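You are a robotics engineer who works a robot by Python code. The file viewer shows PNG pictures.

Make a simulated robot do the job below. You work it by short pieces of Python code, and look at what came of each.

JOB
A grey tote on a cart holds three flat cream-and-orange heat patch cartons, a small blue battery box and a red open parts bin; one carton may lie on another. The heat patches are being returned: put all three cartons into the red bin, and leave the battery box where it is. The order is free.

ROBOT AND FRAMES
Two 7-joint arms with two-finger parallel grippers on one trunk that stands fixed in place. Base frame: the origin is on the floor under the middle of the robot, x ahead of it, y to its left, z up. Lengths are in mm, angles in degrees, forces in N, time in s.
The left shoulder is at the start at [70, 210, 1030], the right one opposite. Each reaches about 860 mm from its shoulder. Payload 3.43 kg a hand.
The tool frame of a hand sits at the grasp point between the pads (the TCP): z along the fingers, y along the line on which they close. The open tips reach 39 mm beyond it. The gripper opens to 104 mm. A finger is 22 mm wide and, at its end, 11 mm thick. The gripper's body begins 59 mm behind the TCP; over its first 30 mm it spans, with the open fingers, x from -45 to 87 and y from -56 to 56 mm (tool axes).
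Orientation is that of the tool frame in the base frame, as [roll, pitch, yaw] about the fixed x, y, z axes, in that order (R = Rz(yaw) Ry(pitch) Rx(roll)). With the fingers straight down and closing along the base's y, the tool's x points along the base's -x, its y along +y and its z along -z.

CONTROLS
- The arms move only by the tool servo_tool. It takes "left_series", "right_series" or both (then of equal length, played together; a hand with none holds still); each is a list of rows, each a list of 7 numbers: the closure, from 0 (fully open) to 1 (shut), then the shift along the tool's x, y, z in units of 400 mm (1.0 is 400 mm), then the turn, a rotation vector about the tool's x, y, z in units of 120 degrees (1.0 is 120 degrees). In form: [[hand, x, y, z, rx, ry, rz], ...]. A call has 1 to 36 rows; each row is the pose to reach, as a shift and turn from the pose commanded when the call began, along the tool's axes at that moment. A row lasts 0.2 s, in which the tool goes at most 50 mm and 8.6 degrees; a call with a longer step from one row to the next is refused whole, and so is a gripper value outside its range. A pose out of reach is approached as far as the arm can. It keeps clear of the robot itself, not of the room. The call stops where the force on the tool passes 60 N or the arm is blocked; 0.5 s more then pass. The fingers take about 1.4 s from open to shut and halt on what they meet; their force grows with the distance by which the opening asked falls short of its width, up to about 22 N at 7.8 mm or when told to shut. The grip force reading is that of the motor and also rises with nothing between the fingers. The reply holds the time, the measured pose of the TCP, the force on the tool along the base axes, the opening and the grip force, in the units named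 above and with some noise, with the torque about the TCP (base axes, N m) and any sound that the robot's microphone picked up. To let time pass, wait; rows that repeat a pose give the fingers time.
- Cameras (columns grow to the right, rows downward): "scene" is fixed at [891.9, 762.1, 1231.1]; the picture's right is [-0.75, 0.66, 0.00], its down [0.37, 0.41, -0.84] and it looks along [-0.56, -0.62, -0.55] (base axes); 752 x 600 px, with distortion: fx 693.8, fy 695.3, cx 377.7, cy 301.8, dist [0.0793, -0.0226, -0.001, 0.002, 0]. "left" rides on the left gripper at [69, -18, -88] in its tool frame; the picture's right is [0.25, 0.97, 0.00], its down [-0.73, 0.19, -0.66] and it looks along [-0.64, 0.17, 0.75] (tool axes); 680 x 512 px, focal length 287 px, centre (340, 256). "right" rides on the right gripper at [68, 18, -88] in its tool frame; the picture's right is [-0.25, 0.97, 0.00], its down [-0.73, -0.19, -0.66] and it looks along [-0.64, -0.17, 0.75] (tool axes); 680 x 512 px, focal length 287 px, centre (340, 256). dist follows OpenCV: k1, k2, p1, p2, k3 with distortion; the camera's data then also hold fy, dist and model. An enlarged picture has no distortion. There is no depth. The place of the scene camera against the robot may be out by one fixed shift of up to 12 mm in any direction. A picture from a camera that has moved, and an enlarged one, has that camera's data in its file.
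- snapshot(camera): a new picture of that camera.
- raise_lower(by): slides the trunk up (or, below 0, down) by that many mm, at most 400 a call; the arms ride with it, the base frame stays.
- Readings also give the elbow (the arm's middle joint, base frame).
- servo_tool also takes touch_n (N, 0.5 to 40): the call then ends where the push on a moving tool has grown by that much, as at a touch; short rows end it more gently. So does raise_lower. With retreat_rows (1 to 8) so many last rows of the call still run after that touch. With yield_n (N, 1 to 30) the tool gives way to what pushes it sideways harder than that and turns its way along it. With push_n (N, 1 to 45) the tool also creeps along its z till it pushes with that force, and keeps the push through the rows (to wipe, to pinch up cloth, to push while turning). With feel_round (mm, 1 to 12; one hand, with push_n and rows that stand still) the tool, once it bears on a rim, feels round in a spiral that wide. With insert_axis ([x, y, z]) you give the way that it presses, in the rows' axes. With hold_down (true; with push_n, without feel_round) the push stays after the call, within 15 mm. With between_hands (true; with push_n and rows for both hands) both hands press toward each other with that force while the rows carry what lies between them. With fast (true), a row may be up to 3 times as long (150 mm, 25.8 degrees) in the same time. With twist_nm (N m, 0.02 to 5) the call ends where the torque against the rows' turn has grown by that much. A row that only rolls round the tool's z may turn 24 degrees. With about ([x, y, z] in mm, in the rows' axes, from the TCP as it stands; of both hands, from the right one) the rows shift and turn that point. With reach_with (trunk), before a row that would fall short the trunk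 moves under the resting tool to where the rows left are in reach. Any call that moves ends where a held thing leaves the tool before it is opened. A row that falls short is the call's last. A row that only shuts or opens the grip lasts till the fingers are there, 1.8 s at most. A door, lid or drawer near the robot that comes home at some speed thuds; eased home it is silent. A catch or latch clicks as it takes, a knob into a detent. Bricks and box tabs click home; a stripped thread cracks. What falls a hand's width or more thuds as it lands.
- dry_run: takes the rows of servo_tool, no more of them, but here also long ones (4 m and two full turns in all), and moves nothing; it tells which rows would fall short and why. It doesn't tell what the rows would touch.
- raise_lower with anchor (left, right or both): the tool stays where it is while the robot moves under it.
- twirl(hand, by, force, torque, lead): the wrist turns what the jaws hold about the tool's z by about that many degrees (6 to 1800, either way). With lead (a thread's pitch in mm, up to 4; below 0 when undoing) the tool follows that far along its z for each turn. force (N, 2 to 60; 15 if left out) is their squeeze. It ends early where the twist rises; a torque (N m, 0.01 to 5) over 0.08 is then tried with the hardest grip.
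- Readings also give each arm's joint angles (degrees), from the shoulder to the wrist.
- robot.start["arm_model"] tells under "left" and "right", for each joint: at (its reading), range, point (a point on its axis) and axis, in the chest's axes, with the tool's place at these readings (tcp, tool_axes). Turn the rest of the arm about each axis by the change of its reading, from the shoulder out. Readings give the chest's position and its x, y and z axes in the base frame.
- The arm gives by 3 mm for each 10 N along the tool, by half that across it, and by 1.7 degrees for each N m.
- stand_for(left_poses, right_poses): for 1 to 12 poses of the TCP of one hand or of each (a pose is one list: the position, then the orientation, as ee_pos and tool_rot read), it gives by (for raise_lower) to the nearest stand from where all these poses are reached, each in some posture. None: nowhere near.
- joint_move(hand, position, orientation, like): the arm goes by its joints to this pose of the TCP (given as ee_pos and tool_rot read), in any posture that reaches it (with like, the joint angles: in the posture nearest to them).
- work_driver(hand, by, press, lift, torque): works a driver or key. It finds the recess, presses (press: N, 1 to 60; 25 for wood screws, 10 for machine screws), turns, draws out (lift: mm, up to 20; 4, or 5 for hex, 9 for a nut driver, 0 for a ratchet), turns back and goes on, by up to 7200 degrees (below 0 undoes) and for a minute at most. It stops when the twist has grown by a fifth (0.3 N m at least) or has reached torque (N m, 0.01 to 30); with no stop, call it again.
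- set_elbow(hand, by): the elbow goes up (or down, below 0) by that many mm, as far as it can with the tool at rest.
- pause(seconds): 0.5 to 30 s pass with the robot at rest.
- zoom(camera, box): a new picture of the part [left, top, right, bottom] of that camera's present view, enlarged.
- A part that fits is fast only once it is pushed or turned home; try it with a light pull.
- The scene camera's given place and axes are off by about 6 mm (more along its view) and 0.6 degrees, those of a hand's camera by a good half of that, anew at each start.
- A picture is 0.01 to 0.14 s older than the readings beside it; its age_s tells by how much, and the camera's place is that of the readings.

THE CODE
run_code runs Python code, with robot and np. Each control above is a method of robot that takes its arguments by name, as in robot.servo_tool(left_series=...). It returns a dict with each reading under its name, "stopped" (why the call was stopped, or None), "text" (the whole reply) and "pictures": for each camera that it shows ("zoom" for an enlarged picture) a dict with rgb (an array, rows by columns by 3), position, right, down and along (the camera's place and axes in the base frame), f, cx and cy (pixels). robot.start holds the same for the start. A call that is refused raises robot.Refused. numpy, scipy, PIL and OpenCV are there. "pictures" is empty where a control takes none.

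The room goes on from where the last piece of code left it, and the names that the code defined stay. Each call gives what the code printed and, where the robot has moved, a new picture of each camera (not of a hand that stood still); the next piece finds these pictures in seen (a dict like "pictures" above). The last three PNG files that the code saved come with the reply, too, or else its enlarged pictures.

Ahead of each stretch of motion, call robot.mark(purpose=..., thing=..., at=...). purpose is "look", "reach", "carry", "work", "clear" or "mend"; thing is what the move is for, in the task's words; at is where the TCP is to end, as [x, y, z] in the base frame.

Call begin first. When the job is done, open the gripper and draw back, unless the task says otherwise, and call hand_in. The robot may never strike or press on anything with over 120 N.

Request:
begin()

```text
The code runs in /workdir/runs/start0.
time_s: 0.0
left_ee_pos: [311.8, 408.6, 941.7]
left_tool_rot: [-179.9, -0.1, 180.0]
left_force: [0.2, -0.1, 0.5]
left_ft_torque: [-0.02, 0.0, 0.0]
left_width: 103.8
left_gripper_force: 0.0
left_joint angles: [4.1, 137.6, -4.5, 130.7, -55.3, 34.7, 138.1]
left_elbow: [81.0, 450.4, 1291.7]
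right_ee_pos: [375.3, 40.9, 965.4]
right_tool_rot: [-179.9, 0.1, 180.0]
right_force: [0.1, 0.4, -0.7]
right_ft_torque: [-0.04, 0.0, -0.01]
right_width: 103.9
right_gripper_force: 0.0
right_joint angles: [136.8, 2.7, -102.8, 110.4, -61.7, 39.8, -157.4]
right_elbow: [318.0, -195.3, 1288.8]
trunk travel left (down, up): [-525.0, 415.0]
chest position: [2.4, 2.1, 1029.8]
chest axes: [[1.0, 0.0, -0.0026], [0.0, 1.0, -0.0018], [0.0026, 0.0018, 1.0]]
at 0 s; pictures: scene, right, left
```

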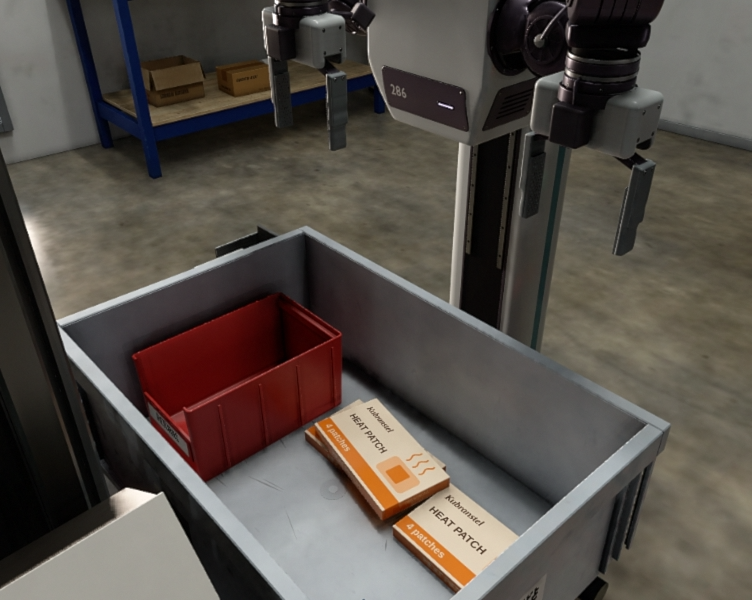

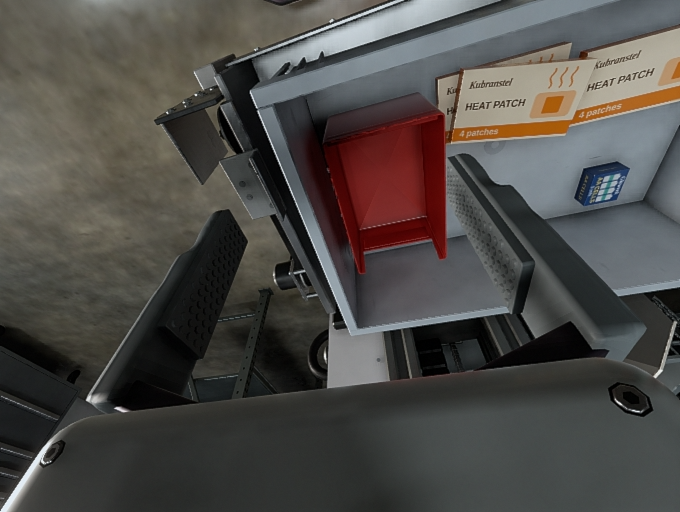

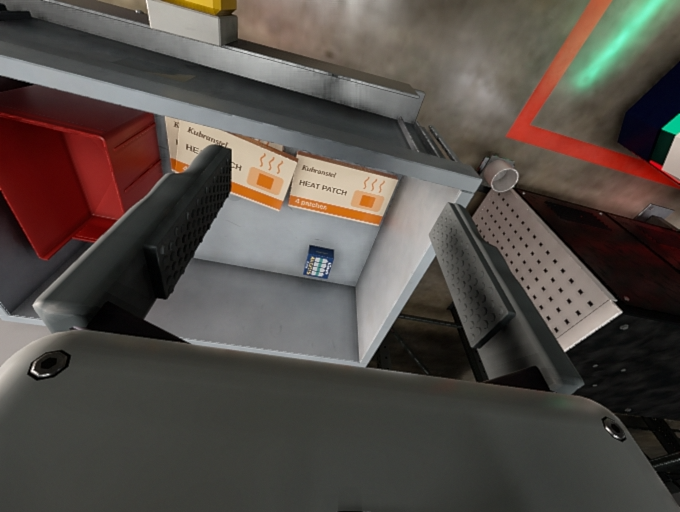

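```python
import numpy as np, cv2, json
from PIL import Image
st=robot.start
print(st.keys())
for k,p in st['pictures'].items():
    print(k,{a:(b if a!='rgb' else b.shape) for a,b in p.items()})
print(st['arm_model'])
Z={}
Z['s1']=robot.zoom(camera='scene',box=[280,370,540,600])['pictures']['zoom']
Z['s2']=robot.zoom(camera='scene',box=[110,270,370,500])['pictures']['zoom']
Z['r1']=robot.zoom(camera='right',box=[420,10,680,220])['pictures']['zoom']
for k,p in Z.items():
    print(k,{a:(b if a!='rgb' else b.shape) for a,b in p.items()})
    Image.fromarray(p['rgb']).save(k+'.png')
```

```text
dict_keys(['stopped', 'text', 'time_s', 'left_ee_pos', 'left_tool_rot', 'left_force', 'left_ft_torque', 'left_width', 'left_gripper_force', 'left_joint angles', 'left_elbow', 'right_ee_pos', 'right_tool_rot', 'right_force', 'right_ft_torque', 'right_width', 'right_gripper_force', 'right_joint angles', 'right_elbow', 'trunk travel left (down, up)', 'chest position', 'chest axes', 'pictures', 'arm_model'])
scene {'position': array([ 891.9,  762.1, 1231.1]), 'right': array([-0.7473,  0.6645,  0.    ]), 'down': array([ 0.3654,  0.4109, -0.8352]), 'along': array([-0.555 , -0.6241, -0.5499]), 'f': 693.8, 'cx': 377.7, 'cy': 301.8, 'fy': 695.3, 'dist': array([ 0.0793, -0.0226, -0.001 ,  0.002 ,  0.    ]), 'model': 'radial', 'age_s': 0.119, 'rgb': (600, 752, 3)}
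right {'position': array([ 306.3,   58. , 1052.8]), 'right': array([ 0.2527,  0.9676, -0.0013]), 'down': array([ 0.7297, -0.1896,  0.6569]), 'along': array([ 0.6354, -0.1669, -0.754 ]), 'f': 287.0, 'cx': 340.0, 'cy': 256.0, 'age_s': 0.107, 'rgb': (512, 680, 3)}
left {'position': array([ 243.9,  391. , 1029.9]), 'right': array([-0.2513,  0.9679, -0.0013]), 'down': array([0.7314, 0.1908, 0.6547]), 'along': array([ 0.634 ,  0.1635, -0.7559]), 'f': 287.0, 'cx': 340.0, 'cy': 256.0, 'age_s': 0.114, 'rgb': (512, 680, 3)}
{'left': {'at': [4.1, 137.64, -4.46, 130.73, -55.34, 34.71, 138.14], 'range': [[-66.0, 170.0], [-23.0, 147.0], [-147.0, 147.0], [2.0, 144.0], [-84.0, 84.0], [-115.0, 115.0], [-172.0, 172.0]], 'point': [[67.3, 136.9, 0.7], [67.3, 207.6, 0.8], [61.5, 279.3, 79.4], [78.1, 448.2, 263.6], [273.3, 376.6, 177.2], [305.7, 405.5, 115.1], [306.0, 405.7, 60.1]], 'axis': [[0.0, -1.0, -0.0018], [0.9973, -0.0001, 0.074], [0.0547, -0.6724, -0.7381], [-0.0279, 0.7379, -0.6743], [-0.6098, -0.5471, -0.5735], [-0.6673, 0.7448, -0.0009], [-0.0042, -0.0026, 1.0]], 'slides': [False, False, False, False, False, False, False], 'tcp': [306.6, 406.0, -84.4], 'tool_axes': [[-1.0, -0.0001, -0.0042], [-0.0001, 1.0, 0.0026], [0.0042, 0.0026, -1.0]]}, 'right': {'at': [136.82, 2.71, -102.77, 110.39, -61.67, 39.79, -157.41], 'range': [[-66.0, 170.0], [-23.0, 147.0], [-147.0, 147.0], [2.0, 144.0], [-84.0, 84.0], [-115.0, 115.0], [-172.0, 172.0]], 'point': [[67.3, -140.7, 0.2], [67.3, -211.4, 0.0], [139.9, -216.6, 77.8], [315.2, -199.2, 255.8], [324.0, 17.3, 194.4], [369.0, 36.1, 136.5], [369.3, 36.3, 81.5]], 'axis': [[0.0, -1.0, -0.0018], [0.731, 0.0013, -0.6824], [0.6816, -0.0486, 0.7301], [-0.7058, 0.2195, 0.6736], [0.7062, 0.2939, 0.6442], [-0.3847, 0.923, 0.0007], [0.0048, 0.0027, -1.0]], 'slides':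 [False, False, False, False, False, False, False], 'tcp': [370.0, 36.7, -63.0], 'tool_axes': [[-1.0, -0.0006, -0.0048], [-0.0007, 1.0, 0.0027], [0.0048, 0.0027, -1.0]]}}
s1 {'position': array([ 891.9,  762.1, 1231.1]), 'right': array([-0.7473,  0.6645,  0.    ]), 'down': array([ 0.3654,  0.4109, -0.8352]), 'along': array([-0.555 , -0.6241, -0.5499]), 'f': 1837.8, 'cx': 291.5, 'cy': -179.4, 'age_s': 0.119, 'rgb': (599, 752, 3)}
s2 {'position': array([ 891.9,  762.1, 1231.1]), 'right': array([-0.7473,  0.6645,  0.    ]), 'down': array([ 0.3654,  0.4109, -0.8352]), 'along': array([-0.555 , -0.6241, -0.5499]), 'f': 1819.4, 'cx': 733.8, 'cy': 83.1, 'age_s': 0.119, 'rgb': (599, 752, 3)}
r1 {'position': array([ 306.3,   58. , 1052.8]), 'right': array([ 0.2527,  0.9676, -0.0013]), 'down': array([ 0.7297, -0.1896,  0.6569]), 'along': array([ 0.6354, -0.1669, -0.754 ]), 'f': 699.7, 'cx': -149.0, 'cy': 599.8, 'age_s': 0.107, 'rgb': (512, 680, 3)}
at 0 s; pictures: s1.png, s2.png, r1.png
```

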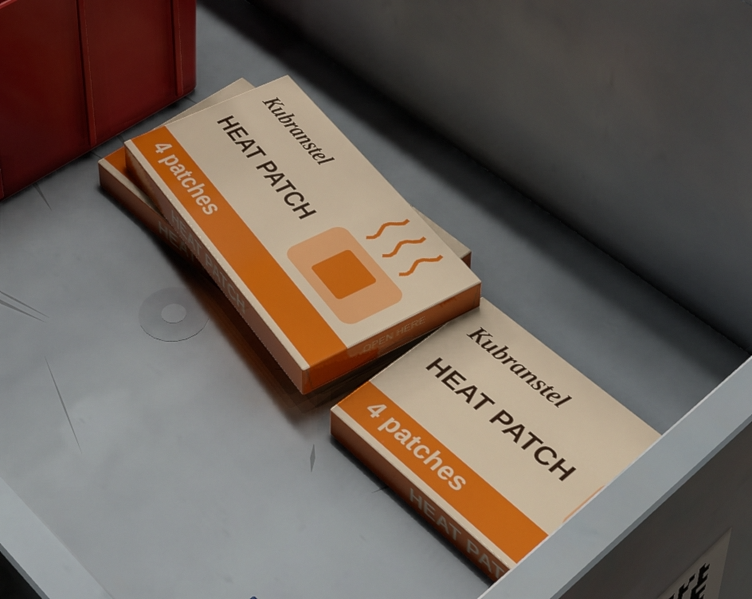

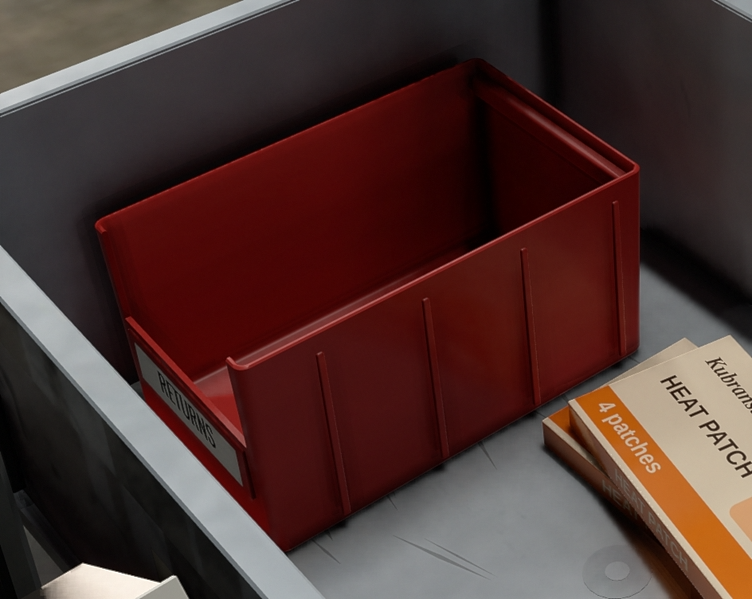

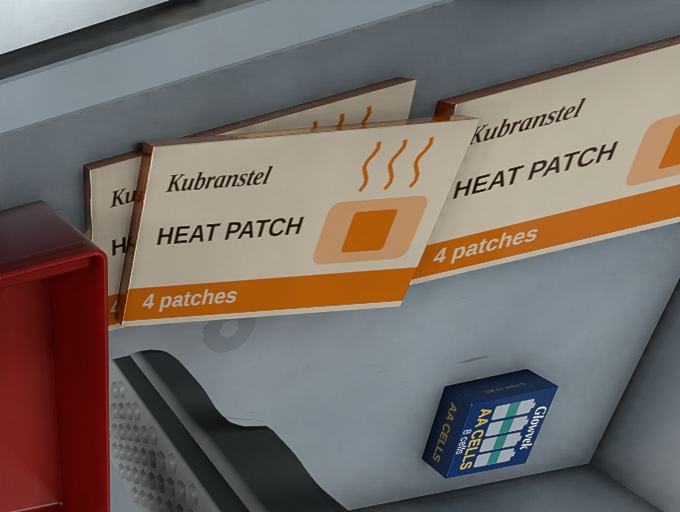

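```python
Z['l1']=robot.zoom(camera='left',box=[150,100,420,300])['pictures']['zoom']
Z['r2']=robot.zoom(camera='right',box=[240,60,560,340])['pictures']['zoom']
Z['l2']=robot.zoom(camera='left',box=[0,60,260,340])['pictures']['zoom']
for k in ['l1','r2','l2']:
    p=Z[k]
    print(k,{a:(b if a!='rgb' else b.shape) for a,b in p.items()})
    Image.fromarray(p['rgb']).save(k+'.png')
```

```text
l1 {'position': array([ 243.9,  391. , 1029.9]), 'right': array([-0.2513,  0.9679, -0.0013]), 'down': array([0.7314, 0.1908, 0.6547]), 'along': array([ 0.634 ,  0.1635, -0.7559]), 'f': 722.7, 'cx': 478.5, 'cy': 397.0, 'age_s': 0.114, 'rgb': (512, 680, 3)}
r2 {'position': array([ 306.3,   58. , 1052.8]), 'right': array([ 0.2527,  0.9676, -0.0013]), 'down': array([ 0.7297, -0.1896,  0.6569]), 'along': array([ 0.6354, -0.1669, -0.754 ]), 'f': 524.7, 'cx': 230.3, 'cy': 358.4, 'age_s': 0.107, 'rgb': (512, 680, 3)}
l2 {'position': array([ 243.9,  391. , 1029.9]), 'right': array([-0.2513,  0.9679, -0.0013]), 'down': array([0.7314, 0.1908, 0.6547]), 'along': array([ 0.634 ,  0.1635, -0.7559]), 'f': 524.7, 'cx': 621.7, 'cy': 358.4, 'age_s': 0.114, 'rgb': (512, 680, 3)}
at 0 s; pictures: l1.png, r2.png, l2.png
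```

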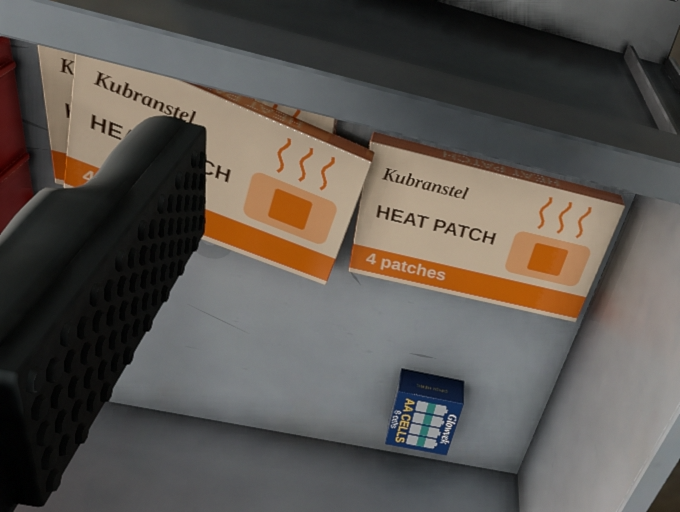

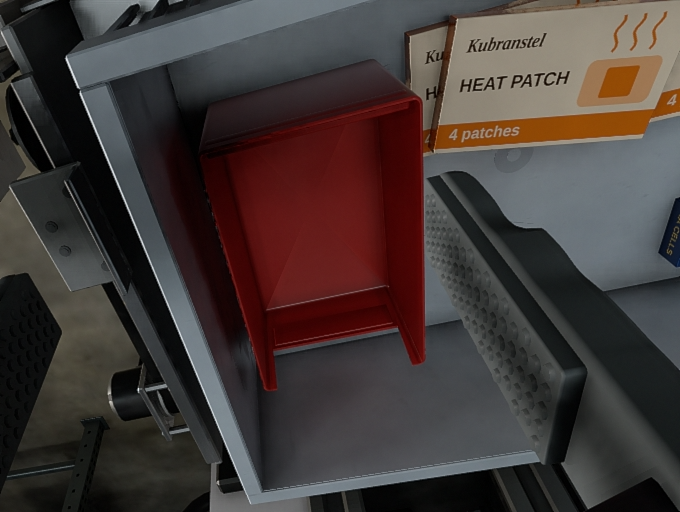

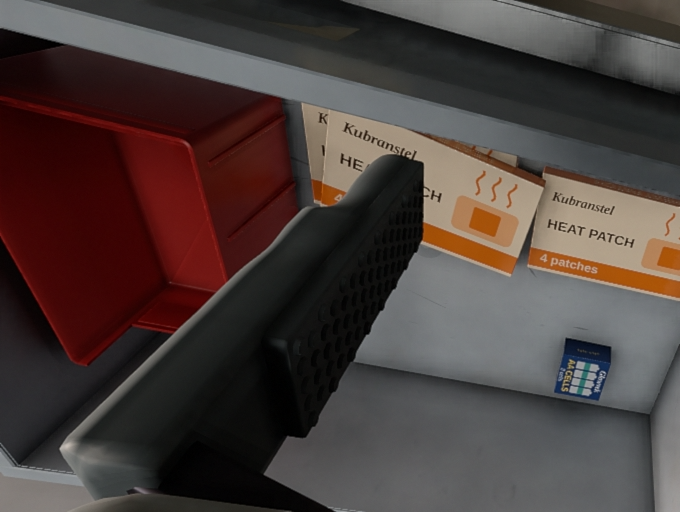

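```python
def ray(p,uv):
    u,v=uv
    if 'dist' in p and p.get('dist') is not None:
        K=np.array([[p['f'],0,p['cx']],[0,p.get('fy',p['f']),p['cy']],[0,0,1]])
        x,y=cv2.undistortPoints(np.array([[[u,v]]],float),K,np.array(p['dist']))[0,0]
    else:
        x=(u-p['cx'])/p['f']; y=(v-p['cy'])/p['f']
    d=x*np.array(p['right'])+y*np.array(p['down'])+np.array(p['along'])
    return np.array(p['position'],float),d/np.linalg.norm(d)
def tri(obs):
    A=np.zeros((3,3));b=np.zeros(3);R=[]
    for p,uv in obs:
        o,d=ray(p,uv);M=np.eye(3)-np.outer(d,d);A+=M;b+=M@o;R.append((o,M))
    X=np.linalg.solve(A,b)
    return X.round(1),[round(float(np.linalg.norm(M@(X-o))),1) for o,M in R]
def onz(p,uv,z):
    o,d=ray(p,uv);return (o+d*(z-o[2])/d[2]).round(1)
def proj(p,X):
    X=np.array(X,float)-p['position']
    x,y,z=X@p['right'],X@p['down'],X@p['along']
    if 'dist' in p:
        K=np.array([[p['f'],0,p['cx']],[0,p.get('fy',p['f']),p['cy']],[0,0,1]])
        return cv2.projectPoints(np.array([[x,y,z]]),np.zeros(3),np.zeros(3),K,np.array(p['dist']))[0][0,0]
    return np.array([p['cx']+p['f']*x/z,p['cy']+p['f']*y/z])
S0=st['pictures']['scene'];R0=st['pictures']['right'];L0=st['pictures']['left']
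s1,s2,r1,r2,l1,l2=[Z[k] for k in ['s1','s2','r1','r2','l1','l2']]
print('A TL',tri([(s1,(288,75)),(r1,(156,146)),(l1,(77,55))]))
print('A BL',tri([(s1,(124,143)),(r1,(122,325)),(l1,(64,187))]))
print('A BR',tri([(s1,(303,370)),(r1,(402,305)),(l1,(326,283))]))
print('A TR',tri([(s1,(481,281)),(r1,(478,120)),(l1,(372,161))]))
print('C BL',tri([(s1,(331,410)),(l1,(349,271))]))
print('C TL',tri([(s1,(483,298)),(r1,(455,103)),(l1,(373,141))]))
print('B TL',tri([(s1,(243,78)),(r1,(89,169))]))
print('B TR',tri([(s1,(471,252)),(r1,(416,80))]))
print('B BL',tri([(s1,(98,160)),(l1,(54,183))]))
print('bin near +y top',tri([(s2,(638,167)),(r2,(420,97)),(l2,(190,143))]))
print('bin near -y top',tri([(s2,(479,59)),(r2,(200,153))]))
print('bin far +y top',tri([(s2,(232,366)),(r2,(424,363))]))
print('bin far -y top',tri([(s2,(97,225)),(r2,(266,390)),(l2,(78,364))]))
print('tote near -y',tri([(S0,(304,227)),(R0,(251,90))]))
print('tote far -y',tri([(S0,(57,322)),(R0,(352,334))]))
print('tote near +y',tri([(S0,(670,425)),(L0,(479,178))]))
print('batt',tri([(r1,(558,387)),(l1,(464,404))]),tri([(r1,(526,463)),(l1,(447,455))]))
```

```text
A TL (array([412.5, 207.7, 594.1]), [9.4, 2.8, 7.9])
A BL (array([505.3, 188.9, 590.6]), [8.8, 5.0, 5.0])
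A BR (array([535.6, 359.1, 593.1]), [6.9, 5.1, 4.3])
A TR (array([440. , 376. , 591.9]), [5.9, 4.4, 3.8])
C BL (array([529.1, 373.1, 575.2]), [5.3, 5.3])
C TL (array([434.1, 373.5, 574.1]), [5.6, 3.7, 3.5])
B TL (array([415.5, 178.2, 568.9]), [5.8, 5.8])
B TR (array([417.8, 352.2, 573.7]), [4.2, 4.2])
B BL (array([510.6, 177.2, 575. ]), [7.0, 7.0])
bin near +y top (array([426.8, 154.8, 681.7]), [7.6, 4.4, 4.8])
bin near -y top (array([425.4,   8. , 675.2]), [7.8, 7.8])
bin far +y top (array([660.2, 155. , 684.1]), [7.7, 7.7])
bin far -y top (array([657.6,   7.2, 682.7]), [13.1, 9.5, 3.8])
tote near -y (array([340.2, -37.8, 736.4]), [5.2, 5.2])
tote far -y (array([724.5, -23.6, 753.7]), [14.0, 14.0])
tote near +y (array([337.6, 568.2, 747.9]), [2.1, 2.1])
batt (array([627.8, 477.7, 588.8]), [2.8, 2.8]) (array([689.3, 477.6, 588.8]), [2.9, 2.9])
at 0 s; pictures: none, as the robot has not moved
```

```python
Z['sl']=robot.zoom(camera='scene',box=[490,40,700,270])['pictures']['zoom']
Z['sr']=robot.zoom(camera='scene',box=[240,0,400,170])['pictures']['zoom']
from scipy.spatial.transform import Rotation as Rot
def RM(rpy): return Rot.from_euler('xyz',rpy,degrees=True).as_matrix()
for k,h in [('sl','left'),('sr','right')]:
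    p=Z[k]; im=p['rgb'].copy()
    T=np.array(st[h+'_ee_pos']);R=RM(st[h+'_tool_rot'])
    for sx in(-11,11):
        for sy in (-63,-52,52,63):
            uv=proj(p,T+R@np.array([sx,sy,39.]))
            cv2.circle(im,tuple(int(round(a)) for a in uv),2,(255,0,0),-1)
            print(k,sx,sy,uv.round(1))
    Image.fromarray(im).save(k+'.png')
```

```text
sl -11 -63 [171.5 426.5]
sl -11 -52 [192.7 435.3]
sl -11 52 [414.  526.9]
sl -11 63 [439.9 537.6]
sl 11 -63 [205.1 411.3]
sl 11 -52 [226.2 419.8]
sl 11 52 [446.7 508.3]
sl 11 63 [472.5 518.7]
sr -11 -63 [200.2 395.9]
sr -11 -52 [217.  403.2]
sr -11 52 [389.6 477.3]
sr -11 63 [409.4 485.8]
sr 11 -63 [248.5 383.5]
sr 11 -52 [265.5 390.6]
sr 11 52 [439.2 462.7]
sr 11 63 [459.1 471. ]
at 0 s; pictures: sl.png, sr.png
```

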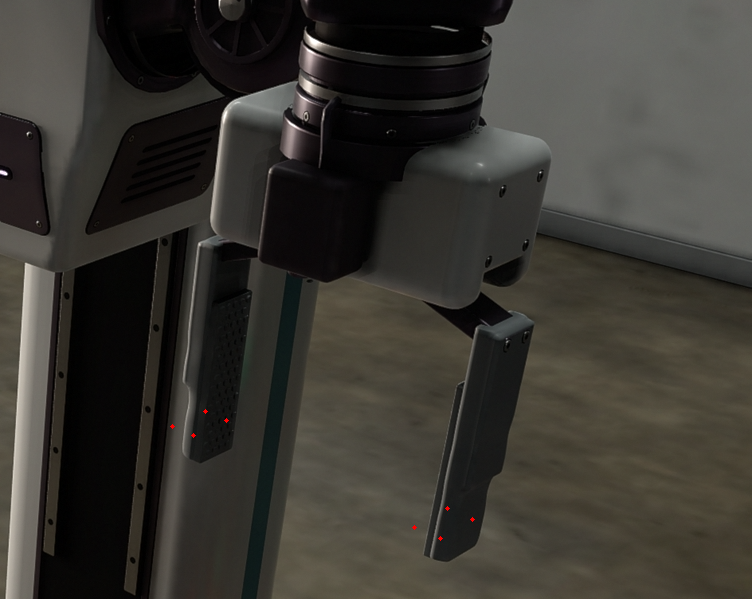

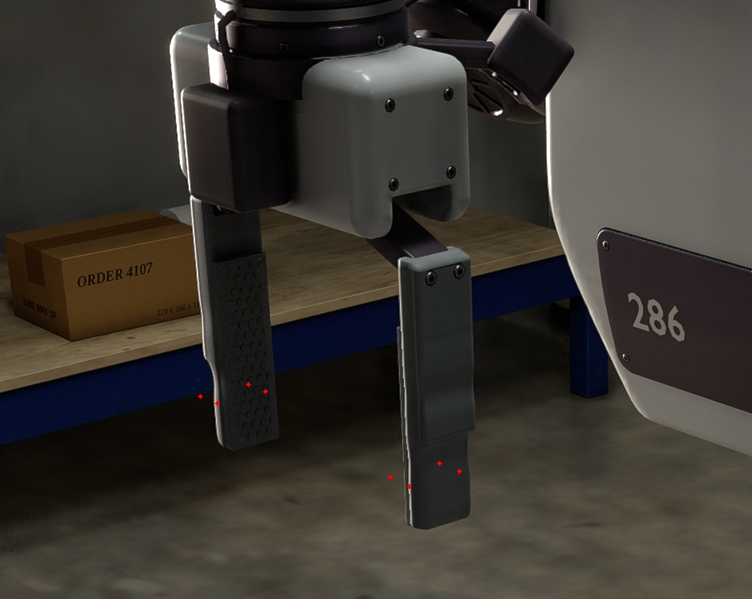

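```python
Z['lf1']=robot.zoom(camera='left',box=[150,120,290,230])['pictures']['zoom']
Z['lf2']=robot.zoom(camera='left',box=[400,180,540,290])['pictures']['zoom']
Z['l3']=robot.zoom(camera='left',box=[270,130,410,240])['pictures']['zoom']
T=np.array(st['left_ee_pos']);R=RM(st['left_tool_rot'])
for k in ['lf1','lf2','l3']:
    p=Z[k]; im=p['rgb'].copy()
    if k!='l3':
      for sx in(-11,11):
        for sy in (-63,-52,52,63):
            uv=proj(p,T+R@np.array([sx,sy,39.]))
            cv2.circle(im,tuple(int(round(a)) for a in uv),2,(255,0,0),-1)
            print(k,sx,sy,uv.round(1))
    Image.fromarray(im).save(k+'.png')
```

```text
lf1 -11 -63 [285.2 303.1]
lf1 -11 -52 [394.4 327.2]
lf1 -11 52 [1302.4  527.7]
lf1 -11 63 [1387.1  546.4]
lf1 11 -63 [275.7  94. ]
lf1 11 -52 [397.  123.8]
lf1 11 52 [1393.2  368. ]
lf1 11 63 [1484.8  390.5]
lf2 -11 -63 [-878.4   23.8]
lf2 -11 -52 [-769.2   47.9]
lf2 -11 52 [138.8 248.4]
lf2 -11 63 [223.5 267.1]
lf2 11 -63 [-887.9 -185.3]
lf2 11 -52 [-766.6 -155.5]
lf2 11 52 [229.6  88.7]
lf2 11 63 [321.2 111.2]
at 0 s; pictures: lf1.png, lf2.png, l3.png
```

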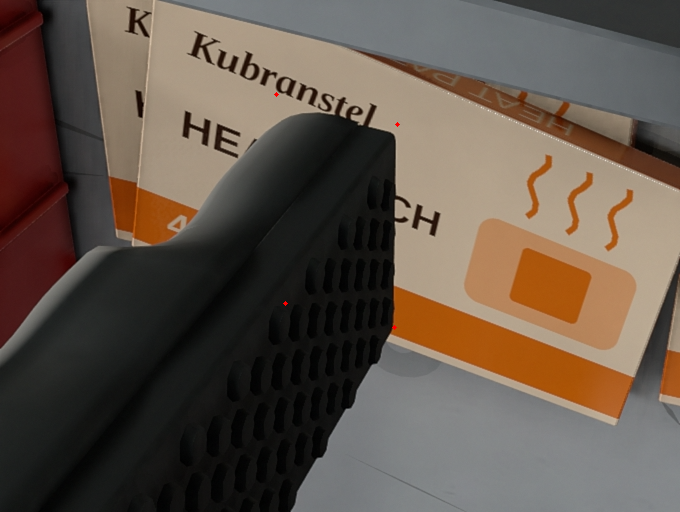

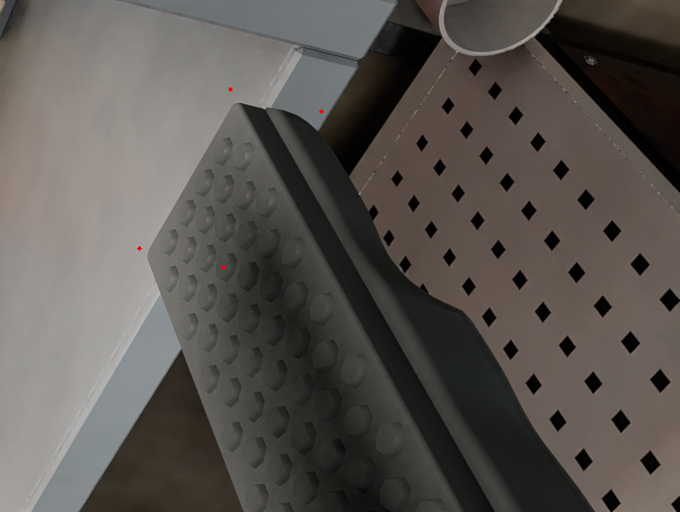

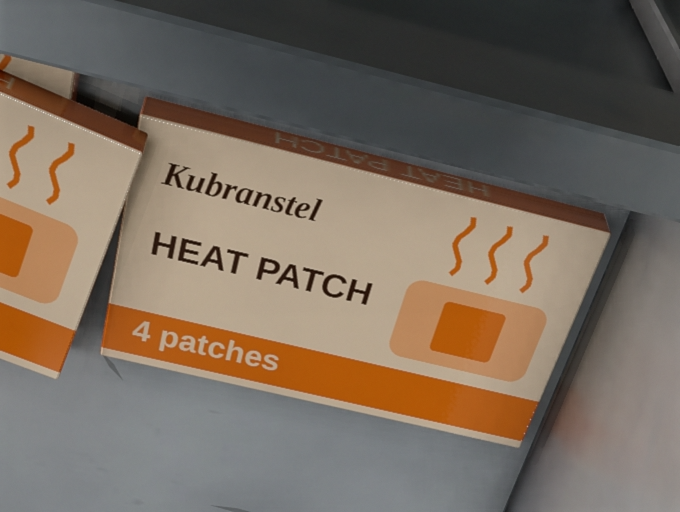

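```python
from scipy.optimize import least_squares
def toolpose(r,h): return np.array(r[h+'_ee_pos'],float),RM(r[h+'_tool_rot'])
for k in Z:
    Z[k]['cam']={'s':'scene','l':'left','r':'right'}[k[0]]
S0['cam']='scene';L0['cam']='left';R0['cam']='right'
def corr(p,e):
    # e: shift in camera axes (3), rotvec in camera axes (deg)
    C=np.array([p['right'],p['down'],p['along']]).T
    U,_,Vt=np.linalg.svd(C);C=U@Vt
    C2=C@Rot.from_rotvec(np.radians(e[3:6])).as_matrix()
    q=dict(p);q['position']=np.array(p['position'])+C@e[:3];q['right'],q['down'],q['along']=C2.T
    return q
names=['L','W','H','zf','Ax','Ay','Aa','Bx','By','Ba','Cx','Cy','Ca','bx','by','ba','bL','bW','bH']
x0=dict(L=172,W=95,H=18,zf=556,Ax=473,Ay=283,Aa=-10,Bx=464,By=265,Ba=0,Cx=482,Cy=460,Ca=0,bx=543,by=81,ba=0,bL=233,bW=148,bH=125)
def cpt(P,c,corner,top=True):
    # T: -x side, B: +x side ; L: -y, R:+y
    sx={'T':-1,'B':1}[corner[0]];sy={'L':-1,'R':1}[corner[1]]
    a=np.radians(P[c+'a']);Rz=np.array([[np.cos(a),-np.sin(a)],[np.sin(a),np.cos(a)]])
    if c=='b':
        xy=np.array([P['bx'],P['by']])+Rz@np.array([sx*P['bL']/2,sy*P['bW']/2]);z=P['zf']+P['bH']*top
    else:
        xy=np.array([P[c+'x'],P[c+'y']])+Rz@np.array([sx*P['W']/2,sy*P['L']/2]);z=P['zf']+P['H']*((c=='A')+top)
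    return np.array([*xy,z])
OB=[] # pic, uv, spec, sigma px
def add(p,uv,spec,s=1.5): OB.append((p,np.array(uv,float),spec,s))
for c,k,t,uv in [('A','TL',1,(288,75)),('A','BL',1,(124,143)),('A','BR',1,(303,370)),('A','TR',1,(481,281)),('A','BR',0,(303,395)),('A','TR',0,(480,305)),('C','BL',1,(331,410)),('C','BL',0,(331,436)),('C','TL',1,(483,298)),('B','TL',1,(243,78)),('B','TR',1,(471,252)),('B','BL',1,(98,160))]: add(s1,uv,(c,k,t))
for c,k,t,uv in [('A','TL',1,(156,146)),('A','BL',1,(122,325)),('A','BR',1,(402,305)),('A','TR',1,(478,120)),('C','TL',1,(455,103)),('B','TL',1,(89,169)),('B','TR',1,(416,80))]: add(r1,uv,(c,k,t))
for c,k,t,uv in [('A','BR',1,(326,283)),('A','TR',1,(372,161))]: add(l1,uv,(c,k,t))
for c,k,t,uv in [('A','BR',1,(58,377)),('A','TR',1,(143,152)),('A','TR',0,(147,132)),('C','TL',1,(141,117)),('C','TL',0,(145,97)),('C','TR',1,(610,233)),('C','TR',0,(604,214)),('C','BR',1,(520,447)),('C','BL',1,(101,355))]: add(Z['l3'],uv,(c,k,t),2)
add(Z['lf1'],(616,424),('A','BR',1),2);add(Z['lf1'],(116,237),('B','BL',1),2)
for p,uv,k in [(s2,(640,167),'TR'),(r2,(422,95),'TR'),(l2,(192,141),'TR'),(s2,(479,57),'TL'),(r2,(198,152),'TL'),(s2,(232,369),'BR'),(r2,(426,364),'BR'),(s2,(94,225),'BL'),(r2,(264,391),'BL'),(l2,(76,366),'BL')]: add(p,uv,('b',k,1),3)
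add(s2,(639,352),('b','TR',0),3);add(r2,(375,59),('b','TR',0),3)
TL_,RL_=toolpose(st,'left');TR_,RR_=toolpose(st,'right')
for p,uv,f in [('lf1',(394,133),(10.5,-52)),('lf1',(392,332),(-10.5,-52)),('lf2',(236,102),(10.5,52)),('lf2',(147,257),(-10.5,52))]: add(Z[p],uv,TL_+RL_@np.array([*f,38.7]),6)
for uv,f in [((200,463),(-10.5,-52)),((232,447),(10.5,-52)),((424,555),(-10.5,52)),((447,563),(-10.5,62)),((477,541),(10.5,62))]: add(Z['sl'],uv,TL_+RL_@np.array([*f,38.7]),4)
for uv,f in [((232,450),(-10.5,-52)),((278,438),(10.5,-52)),((407,524),(-10.5,52)),((424,530),(-10.5,62)),((470,515),(10.5,62))]: add(Z['sr'],uv,TR_+RR_@np.array([*f,38.7]),4)
cams=['scene','left','right']
pri={'scene':[9,9,11,.6,.6,.6],'left':[3,3,4,.4,.4,.4],'right':[3,3,4,.4,.4,.4]}
def unpack(x):
    P=dict(zip(names,x[:len(names)]));E={c:x[len(names)+6*i:len(names)+6*i+6] for i,c in enumerate(cams)};return P,E
def res(x):
    P,E=unpack(x);r=[]
    for p,uv,spec,s in OB:
        X=cpt(P,*spec) if isinstance(spec,tuple) else spec
        r+=list((proj(corr(p,E[p['cam']]),X)-uv)/s)
    for c in cams: r+=list(E[c]/np.array(pri[c]))
    return np.array(r)
def fit():
    sol=least_squares(res,np.r_[[x0[n] for n in names],np.zeros(18)],loss='soft_l1')
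    P,E=unpack(sol.x);sd=np.sqrt(np.diag(np.linalg.inv(sol.jac.T@sol.jac)))
    print({n:(round(P[n],1),round(s,1)) for n,s in zip(names,sd)});print({c:E[c].round(2) for c in cams})
    r=res(sol.x);print('rms',np.sqrt(np.mean(r**2)))
    for i,o in enumerate(OB):
        if np.abs(r[2*i:2*i+2]).max()>1.5: print(o[0]['cam'],o[1],o[2],r[2*i:2*i+2].round(1))
    return P,E
P,E=fit()
cs=lambda p:corr(p,E[p['cam']])
print('tote near -y',tri([(cs(S0),(304,227)),(cs(R0),(251,90))]))
print('tote far -y',tri([(cs(S0),(57,322)),(cs(R0),(352,334))]))
print('tote near +y',tri([(cs(S0),(670,425)),(cs(L0),(479,178))]))
```

```text
{'L': (np.float64(170.4), np.float64(0.8)), 'W': (np.float64(96.7), np.float64(0.5)), 'H': (np.float64(16.7), np.float64(0.5)), 'zf': (np.float64(566.5), np.float64(2.5)), 'Ax': (np.float64(469.6), np.float64(1.4)), 'Ay': (np.float64(278.3), np.float64(1.5)), 'Aa': (np.float64(-10.1), np.float64(0.2)), 'Bx': (np.float64(462.4), np.float64(1.6)), 'By': (np.float64(258.1), np.float64(1.7)), 'Ba': (np.float64(-0.4), np.float64(0.3)), 'Cx': (np.float64(480.5), np.float64(1.7)), 'Cy': (np.float64(452.8), np.float64(1.2)), 'Ca': (np.float64(-0.1), np.float64(0.3)), 'bx': (np.float64(540.0), np.float64(1.4)), 'by': (np.float64(78.5), np.float64(2.4)), 'ba': (np.float64(-0.5), np.float64(0.4)), 'bL': (np.float64(232.8), np.float64(1.7)), 'bW': (np.float64(145.4), np.float64(1.8)), 'bH': (np.float64(124.4), np.float64(1.7))}
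{'scene': array([-3.87, -4.51, -6.27,  0.58, -0.14,  0.48]), 'left': array([ 0.44, -1.2 ,  0.42, -0.17, -0.26, -0.05]), 'right': array([ 0.91, -1.49,  1.62,  0.33,  0.13, -0.14])}
rms 0.5912951575129782
right [478. 120.] ('A', 'TR', 1) [ 0.9 -1.6]
left [192. 141.] ('b', 'TR', 1) [-1.5  1. ]
scene [639. 352.] ('b', 'TR', 0) [ 2.7 -0.3]
right [375.  59.] ('b', 'TR', 0) [ 1.2 -1.6]
tote near -y (array([341.3, -34.5, 755.3]), [1.4, 1.4])
tote far -y (array([722.1, -26. , 761.4]), [2.5, 2.5])
tote near +y (array([336.2, 561.8, 754.1]), [1.1, 1.1])
at 0 s; pictures: none, as the robot has not moved
```

```python
def ontool(p,uv,T,R,axis,val):
    o,d=ray(cs(p),uv);o=R.T@(o-T);d=R.T@d
    return (o+d*(val-o[axis])/d[axis]).round(1)
for p,uv in [(Z['lf1'],(98,247)),(Z['lf1'],(300,114)),(Z['lf1'],(160,246)),(Z['lf2'],(465,310)),(Z['lf2'],(315,125)),(L0,(34,305)),(L0,(583,384))]:
    print(uv,[ontool(p,uv,TL_,RL_,0,v) for v in (8,11,13)])
print('scene view right hand')
for uv in [(574,50),(522,10),(536,104),(485,62)]: print(uv,[ontool(Z['sr'],uv,TR_,RR_,1,v) for v in (18,31)])
for uv in [(414,266),(471,254),(416,442),(474,428)]: print(uv,[ontool(Z['sr'],uv,TR_,RR_,1,v) for v in (63,66,69)])
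Z['s3']=robot.zoom(camera='scene',box=[240,280,365,380])['pictures']['zoom'];Z['s3']['cam']='scene'
Z['s4']=robot.zoom(camera='scene',box=[115,345,265,490])['pictures']['zoom'];Z['s4']['cam']='scene'
Z['r3']=robot.zoom(camera='right',box=[310,85,470,285])['pictures']['zoom'];Z['r3']['cam']='right'
for k in ['s3','s4','r3']:
    im=np.clip(255*(Z[k]['rgb']/255.)**0.6,0,255).astype(np.uint8)
    Image.fromarray(im).save(k+'.png')
```

```text
(98, 247) [array([  8. , -67.4,  12. ]), array([ 11. , -64.9,   7.1]), array([ 13. , -63.3,   3.9])]
(300, 114) [array([  8. , -62.6,  44. ]), array([ 11. , -60.4,  37.5]), array([ 13. , -58.9,  33.2])]
(160, 246) [array([  8. , -63.6,  14.2]), array([ 11. , -61.4,   9.2]), array([ 13. , -59.9,   5.9])]
(465, 310) [array([ 8. , 69.4, 11.6]), array([11. , 65.1,  6.8]), array([13. , 62.2,  3.5])]
(315, 125) [array([ 8. , 64.8, 42.9]), array([11. , 60.7, 36.5]), array([13. , 58. , 32.2])]
(34, 305) [array([  8. , -67.1, -49.4]), array([ 11. , -64.6, -51.2]), array([ 13. , -63. , -52.5])]
(583, 384) [array([  8. ,  68.6, -49.6]), array([ 11. ,  64.3, -51.5]), array([ 13. ,  61.5, -52.7])]
scene view right hand
(574, 50) [array([ 99.9,  18. , -97.5]), array([  88.4,   31. , -100.8])]
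(522, 10) [array([  76.2,   18. , -113.5]), array([  65.1,   31. , -116.5])]
(536, 104) [array([ 81.9,  18. , -81.9]), array([ 70.7,  31. , -85.5])]
(485, 62) [array([ 59.1,  18. , -98.9]), array([  48.3,   31. , -102.1])]
(414, 266) [array([-10.4,  63. , -51.4]), array([-12.8,  66. , -52.4]), array([-15.1,  69. , -53.4])]
(471, 254) [array([ 13.7,  63. , -50.9]), array([ 11.3,  66. , -51.9]), array([  8.8,  69. , -52.9])]
(416, 442) [array([-12.7,  63. ,   7. ]), array([-15.1,  66. ,   5.7]), array([-17.4,  69. ,   4.4])]
(474, 428) [array([12.8, 63. ,  7.9]), array([10.3, 66. ,  6.6]), array([ 7.9, 69. ,  5.3])]
at 0 s; pictures: s3.png, s4.png, r3.png
```

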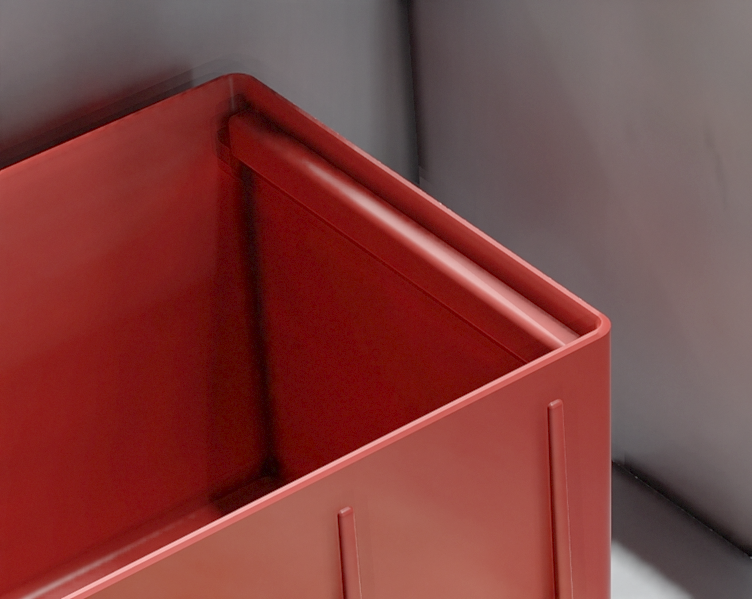

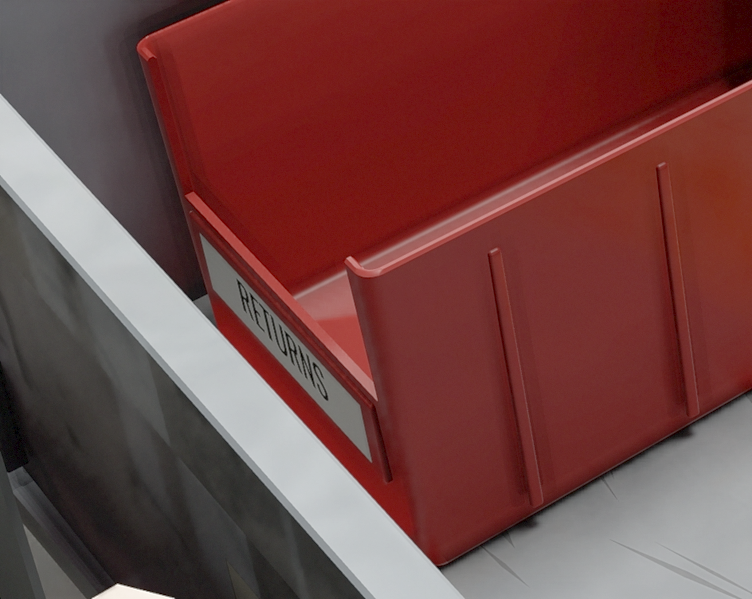

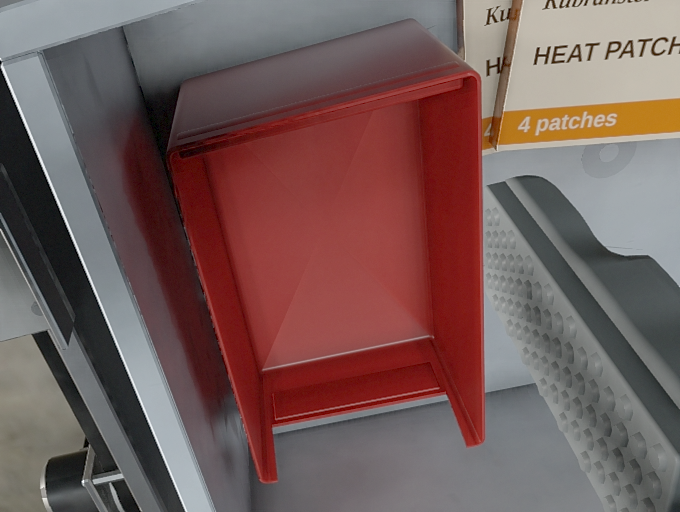

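```python
from scipy.interpolate import PchipInterpolator
print('tote floor corner far +y',tri([(cs(l1),(517,473)),(cs(r1),(590,463))]))
print('tote rim inner +y',[onz(cs(L0),uv,756) for uv in [(460,190),(358,360)]],[onz(cs(S0),uv,756) for uv in [(648,424),(460,592),(305,234)]])
print('bin floor front',onz(cs(Z['r3']),(263,371),569),onz(cs(Z['r3']),(433,337),569))
R_home=RM([180,0,180])
def Rth(th): return Rot.from_euler('z',th,degrees=True).as_matrix()@R_home
def rel(T0,R0_,T,R,g):
    return [float(g),*(R0_.T@(np.array(T)-T0)/400),*(Rot.from_matrix(R0_.T@R).as_rotvec(degrees=True)/120)]
def theta(R): return np.degrees(np.arctan2(-R[0,1],R[1,1]))
def path(W,vmax=42,wmax=7.8,ramp=3,nmin=2):
    # W: rows [x,y,z,theta,grip]; smooth curve through them, eased at both ends
    W=np.array(W,float)
    d=np.maximum(np.linalg.norm(np.diff(W[:,:3],axis=0),axis=1)/vmax,np.abs(np.diff(W[:,3]))/wmax)
    s=np.r_[0,np.cumsum(np.maximum(d,1e-3))];f=PchipInterpolator(s,W,axis=0)
    D=f(np.linspace(0,s[-1],600))
    c=np.r_[0,np.cumsum(np.maximum(np.linalg.norm(np.diff(D[:,:3],axis=0),axis=1)/vmax,np.abs(np.diff(D[:,3]))/wmax)+1e-9)]
    n=nmin
    while True:
        i=np.arange(n)+.5;v=np.minimum(1,np.minimum(i,n-i)/ramp)
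        if v.sum()>=c[-1]:break
        n+=1
    u=np.cumsum(v)/v.sum()*c[-1]
    return np.array([np.interp(u,c,D[:,j]) for j in range(5)]).T
def rows(T0,R0_,Pth): return [rel(T0,R0_,p[:3],Rth(p[3]),np.clip(p[4],0,1)) for p in Pth]
cmdT,cmdR=toolpose(st,'left')
thA=-90+P['Aa']
plan=[[440,305,860,-65,0],[P['Ax'],P['Ay'],670,thA,0],[P['Ax'],P['Ay'],626,thA,0],[480,260,760,-110,0],[540,78,765,-178,0],[540,78,612,-178,0],[540,78,765,-178,0],[462,258,760,-90,0],[462,258,610,-90,0],[462,258,780,-90,0],[480,430,780,-90,0],[480,430,610,-90,0],[480,430,780,-90,0],[522,78,780,-178,0],[522,78,645,-178,0]]
print(robot.dry_run(left_series=rows(cmdT,cmdR,plan))['text'])
print(robot.stand_for(left_poses=[[*p[:3],*Rot.from_matrix(Rth(p[3])).as_euler('xyz',degrees=True)] for p in plan[:12]])['text'])
```

```text
tote floor corner far +y (array([716.1, 547.5, 566.9]), [0.4, 0.4])
tote rim inner +y [array([353.1, 547.8, 756. ]), array([711.4, 544.4, 756. ])] [array([352. , 548.4, 756. ]), array([629. , 551.2, 756. ]), array([355.6, -15.1, 756. ])]
bin floor front [649.6  12.2 569. ] [650.8 146.2 569. ]
left hand would fall short: row 2, 3, 4, 5, 6, 7, 8, 9, 10, 12, 14, 15 (row 2: joint 1, 2 at its end (1 is at the shoulder); short by 14.0 mm and 2.0 degrees; another posture of the arm reaches the last pose; with reach_with the robot looks for a place from which the rows are in reach)
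by: 0.0
at 0 s; pictures: scene
```

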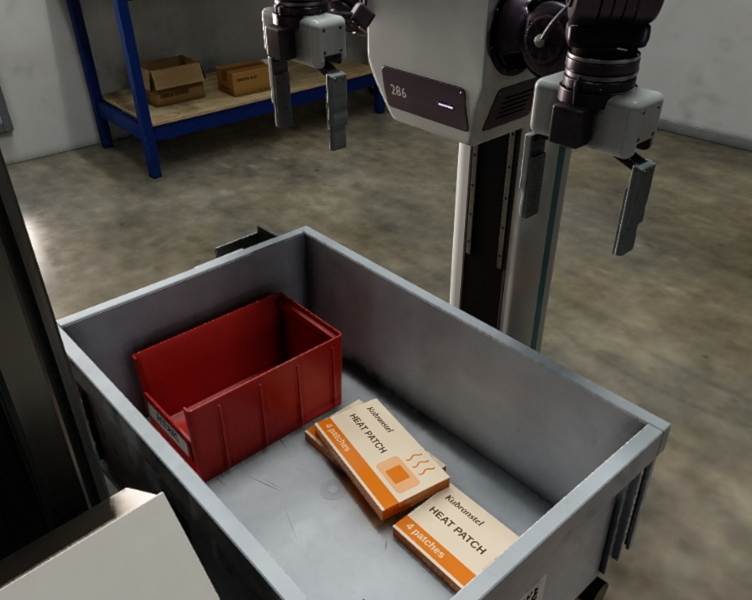

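```python
AM=st['arm_model'];CP=np.array(st['chest position']);CA=np.array(st['chest axes']).T
def fk(q,h='left',pts=False):
    m=AM[h];R=np.eye(3);t=np.zeros(3);J=[]
    for i in range(7):
        a=np.array(m['axis'][i]);a=a/np.linalg.norm(a);p=np.array(m['point'][i])
        J.append(CP+CA@(R@p+t))
        Ri=Rot.from_rotvec(a*np.radians(q[i]-m['at'][i])).as_matrix()
        t=R@(p-Ri@p)+t;R=R@Ri
    T=CP+CA@(R@np.array(m['tcp'])+t);Rt=CA@R@np.array(m['tool_axes']).T
    return (T,Rt,np.array(J)) if pts else (T,Rt)
print(fk(AM['left']['at'])[0])
lo,hi=np.array(AM['left']['range']).T
def ik(T,R,q0,w=0.02):
    def f(q):
        t,r=fk(q);return np.r_[t-T,3*Rot.from_matrix(R.T@r).as_rotvec(degrees=True),w*(q-q0)]
    s=least_squares(f,np.clip(q0,lo+1,hi-1),bounds=(lo,hi));return s.x,np.linalg.norm(s.fun[:6])
rng=np.random.default_rng(0)
np.set_printoptions(suppress=True,linewidth=160)
for name,T,th in [('overA',[470,278,870],-100),('A',[470,278,626],-100),('C',[480,430,610],-90),('bin',[540,78,612],-180),('binup',[540,78,770],-180)]:
    sols=[]
    for k in range(25):
        q,e=ik(np.array(T,float),Rth(th),rng.uniform(lo,hi))
        if e<1: sols.append(q)
    sols.sort(key=lambda q:(q[1]>90,q[2]))
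    print(name)
    for q in sols: print('  ',q.round(0),'elbow',fk(q,pts=True)[2][3].round(0))
```

```text
[308.78056 407.94808 943.87204]
overA
   [ 139.   34. -147.  112.  -53.   27.   57.] elbow [ 288.  395. 1242.]
   [ 119.   45. -111.  109.  -84.   19.   51.] elbow [ 310.  443. 1153.]
   [ 119.   45. -111.  109.  -84.   19.   51.] elbow [ 310.  443. 1153.]
   [128. -23. 124. 112.  61.  26.  85.] elbow [ 346.   94. 1223.]
   [128. -23. 124. 112.  61.  26.  85.] elbow [ 346.   94. 1223.]
   [-40. 147.  31. 113. -51.  27.  58.] elbow [ 287.  390. 1248.]
   [-40. 147.  31. 113. -51.  27.  58.] elbow [ 287.  390. 1248.]
   [-42. 145.  34. 112. -54.  27.  57.] elbow [ 288.  398. 1239.]
A
   [ 103.   33. -147.  102.  -39.    2.   54.] elbow [ 375.  389. 1073.]
   [ 103.   33. -147.  102.  -39.    2.   54.] elbow [ 375.  389. 1073.]
   [  96.   39. -132.  101.  -52.   -2.   49.] elbow [ 360.  416. 1041.]
   [  84.   44. -111.   99.  -66.   -7.   44.] elbow [342. 437. 993.]
   [  84.   44. -110.   99.  -67.   -8.   43.] elbow [341. 438. 992.]
   [ 73.  46. -90.  97. -79. -13.  39.] elbow [327. 443. 949.]
   [ 71.  46. -87.  96. -80. -14.  39.] elbow [325. 443. 943.]
   [ 67.  45. -81.  96. -84. -17.  38.] elbow [321. 442. 929.]
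   [ 67.  45. -81.  96. -84. -17.  38.] elbow [320. 442. 929.]
   [ 67.  45. -81.  96. -84. -17.  38.] elbow [320. 442. 929.]
   [ 90. -23. 120. 100.  60.  -5.  95.] elbow [ 407.   95. 1015.]
   [103. -11. 147. 102.  35.   3.  85.] elbow [ 418.  155. 1083.]
   [103. -11. 147. 102.  35.   3.  85.] elbow [ 418.  155. 1083.]
C
   [  99.   48. -147.   85.  -40.   10.   38.] elbow [ 321.  462. 1046.]
   [  96.   51. -139.   84.  -46.    8.   35.] elbow [ 312.  471. 1033.]
   [  79.   56. -105.   80.  -65.   -2.   24.] elbow [285. 489. 981.]
   [ 64.  56. -77.  76. -77. -12.  17.] elbow [271. 489. 938.]
   [ 55.  55. -61.  74. -84. -18.  14.] elbow [265. 484. 913.]
   [ 55.  55. -61.  74. -84. -18.  14.] elbow [265. 484. 913.]
   [ 55.  55. -61.  74. -84. -18.  14.] elbow [265. 484. 913.]
   [ 55.  55. -61.  74. -84. -18.  14.] elbow [265. 484. 913.]
   [ 55.  55. -61.  74. -84. -18.  14.] elbow [265. 484. 913.]
   [  24.    9.   32.   87.  -14. -113. -110.] elbow [235. 283. 723.]
   [  29.    6.   44.   85.  -39. -115.  -95.] elbow [257. 267. 732.]
   [ 71.  -3.  90.  74.  84. -18. 110.] elbow [406. 221. 913.]
   [ 71.  -3.  91.  74.  83. -17. 110.] elbow [407. 221. 916.]
   [ 89.   2. 123.  82.  57.   3.  95.] elbow [ 423.  247. 1005.]
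   [ 91.   4. 129.  83.  52.   6.  92.] elbow [ 423.  257. 1019.]
   [100.  12. 147.  86.  31.  13.  80.] elbow [ 413.  300. 1062.]
   [100.  12. 147.  86.  31.  13.  80.] elbow [ 413.  300. 1062.]
bin
   [  98.   -0. -147.   80.  -34.   16.   -6.] elbow [ 425.  192. 1053.]
   [  98.   -0. -147.   80.  -34.   16.   -6.] elbow [ 425.  192. 1053.]
   [  93.    5. -134.   77.  -48.   12.  -15.] elbow [ 426.  219. 1026.]
   [  88.    8. -123.   75.  -58.    6.  -21.] elbow [ 424.  235. 1002.]
   [  87.    9. -121.   75.  -59.    5.  -22.] elbow [424. 237. 998.]
   [  84.   10. -113.   73.  -65.    1.  -26.] elbow [421. 245. 981.]
   [  81.   11. -107.   71.  -69.   -2.  -29.] elbow [418. 249. 967.]
   [  80.   11. -105.   71.  -71.   -4.  -30.] elbow [417. 251. 962.]
   [ 70.  12. -83.  66. -84. -18. -38.] elbow [404. 254. 915.]
   [  35.   -1.  -39.   75.   56. -115.  160.] elbow [294. 185. 754.]
   [  32.   -3.  -30.   79.   38. -113.  172.] elbow [279. 179. 743.]
   [  29.   -6.  -19.   82.   12. -111. -172.] elbow [264. 165. 735.]
   [  29.   -6.  -19.   82.   12. -111. -172.] elbow [264. 165. 735.]
binup
   [ 120.    1. -147.   92.  -33.   28.    0.] elbow [ 390.  200. 1187.]
   [ 112.    9. -129.   90.  -54.   22.  -10.] elbow [ 405.  239. 1148.]
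   [ 96.  14. -98.  83. -84.   7. -21.] elbow [ 420.  269. 1064.]
at 0 s; pictures: none, as the robot has not moved
```

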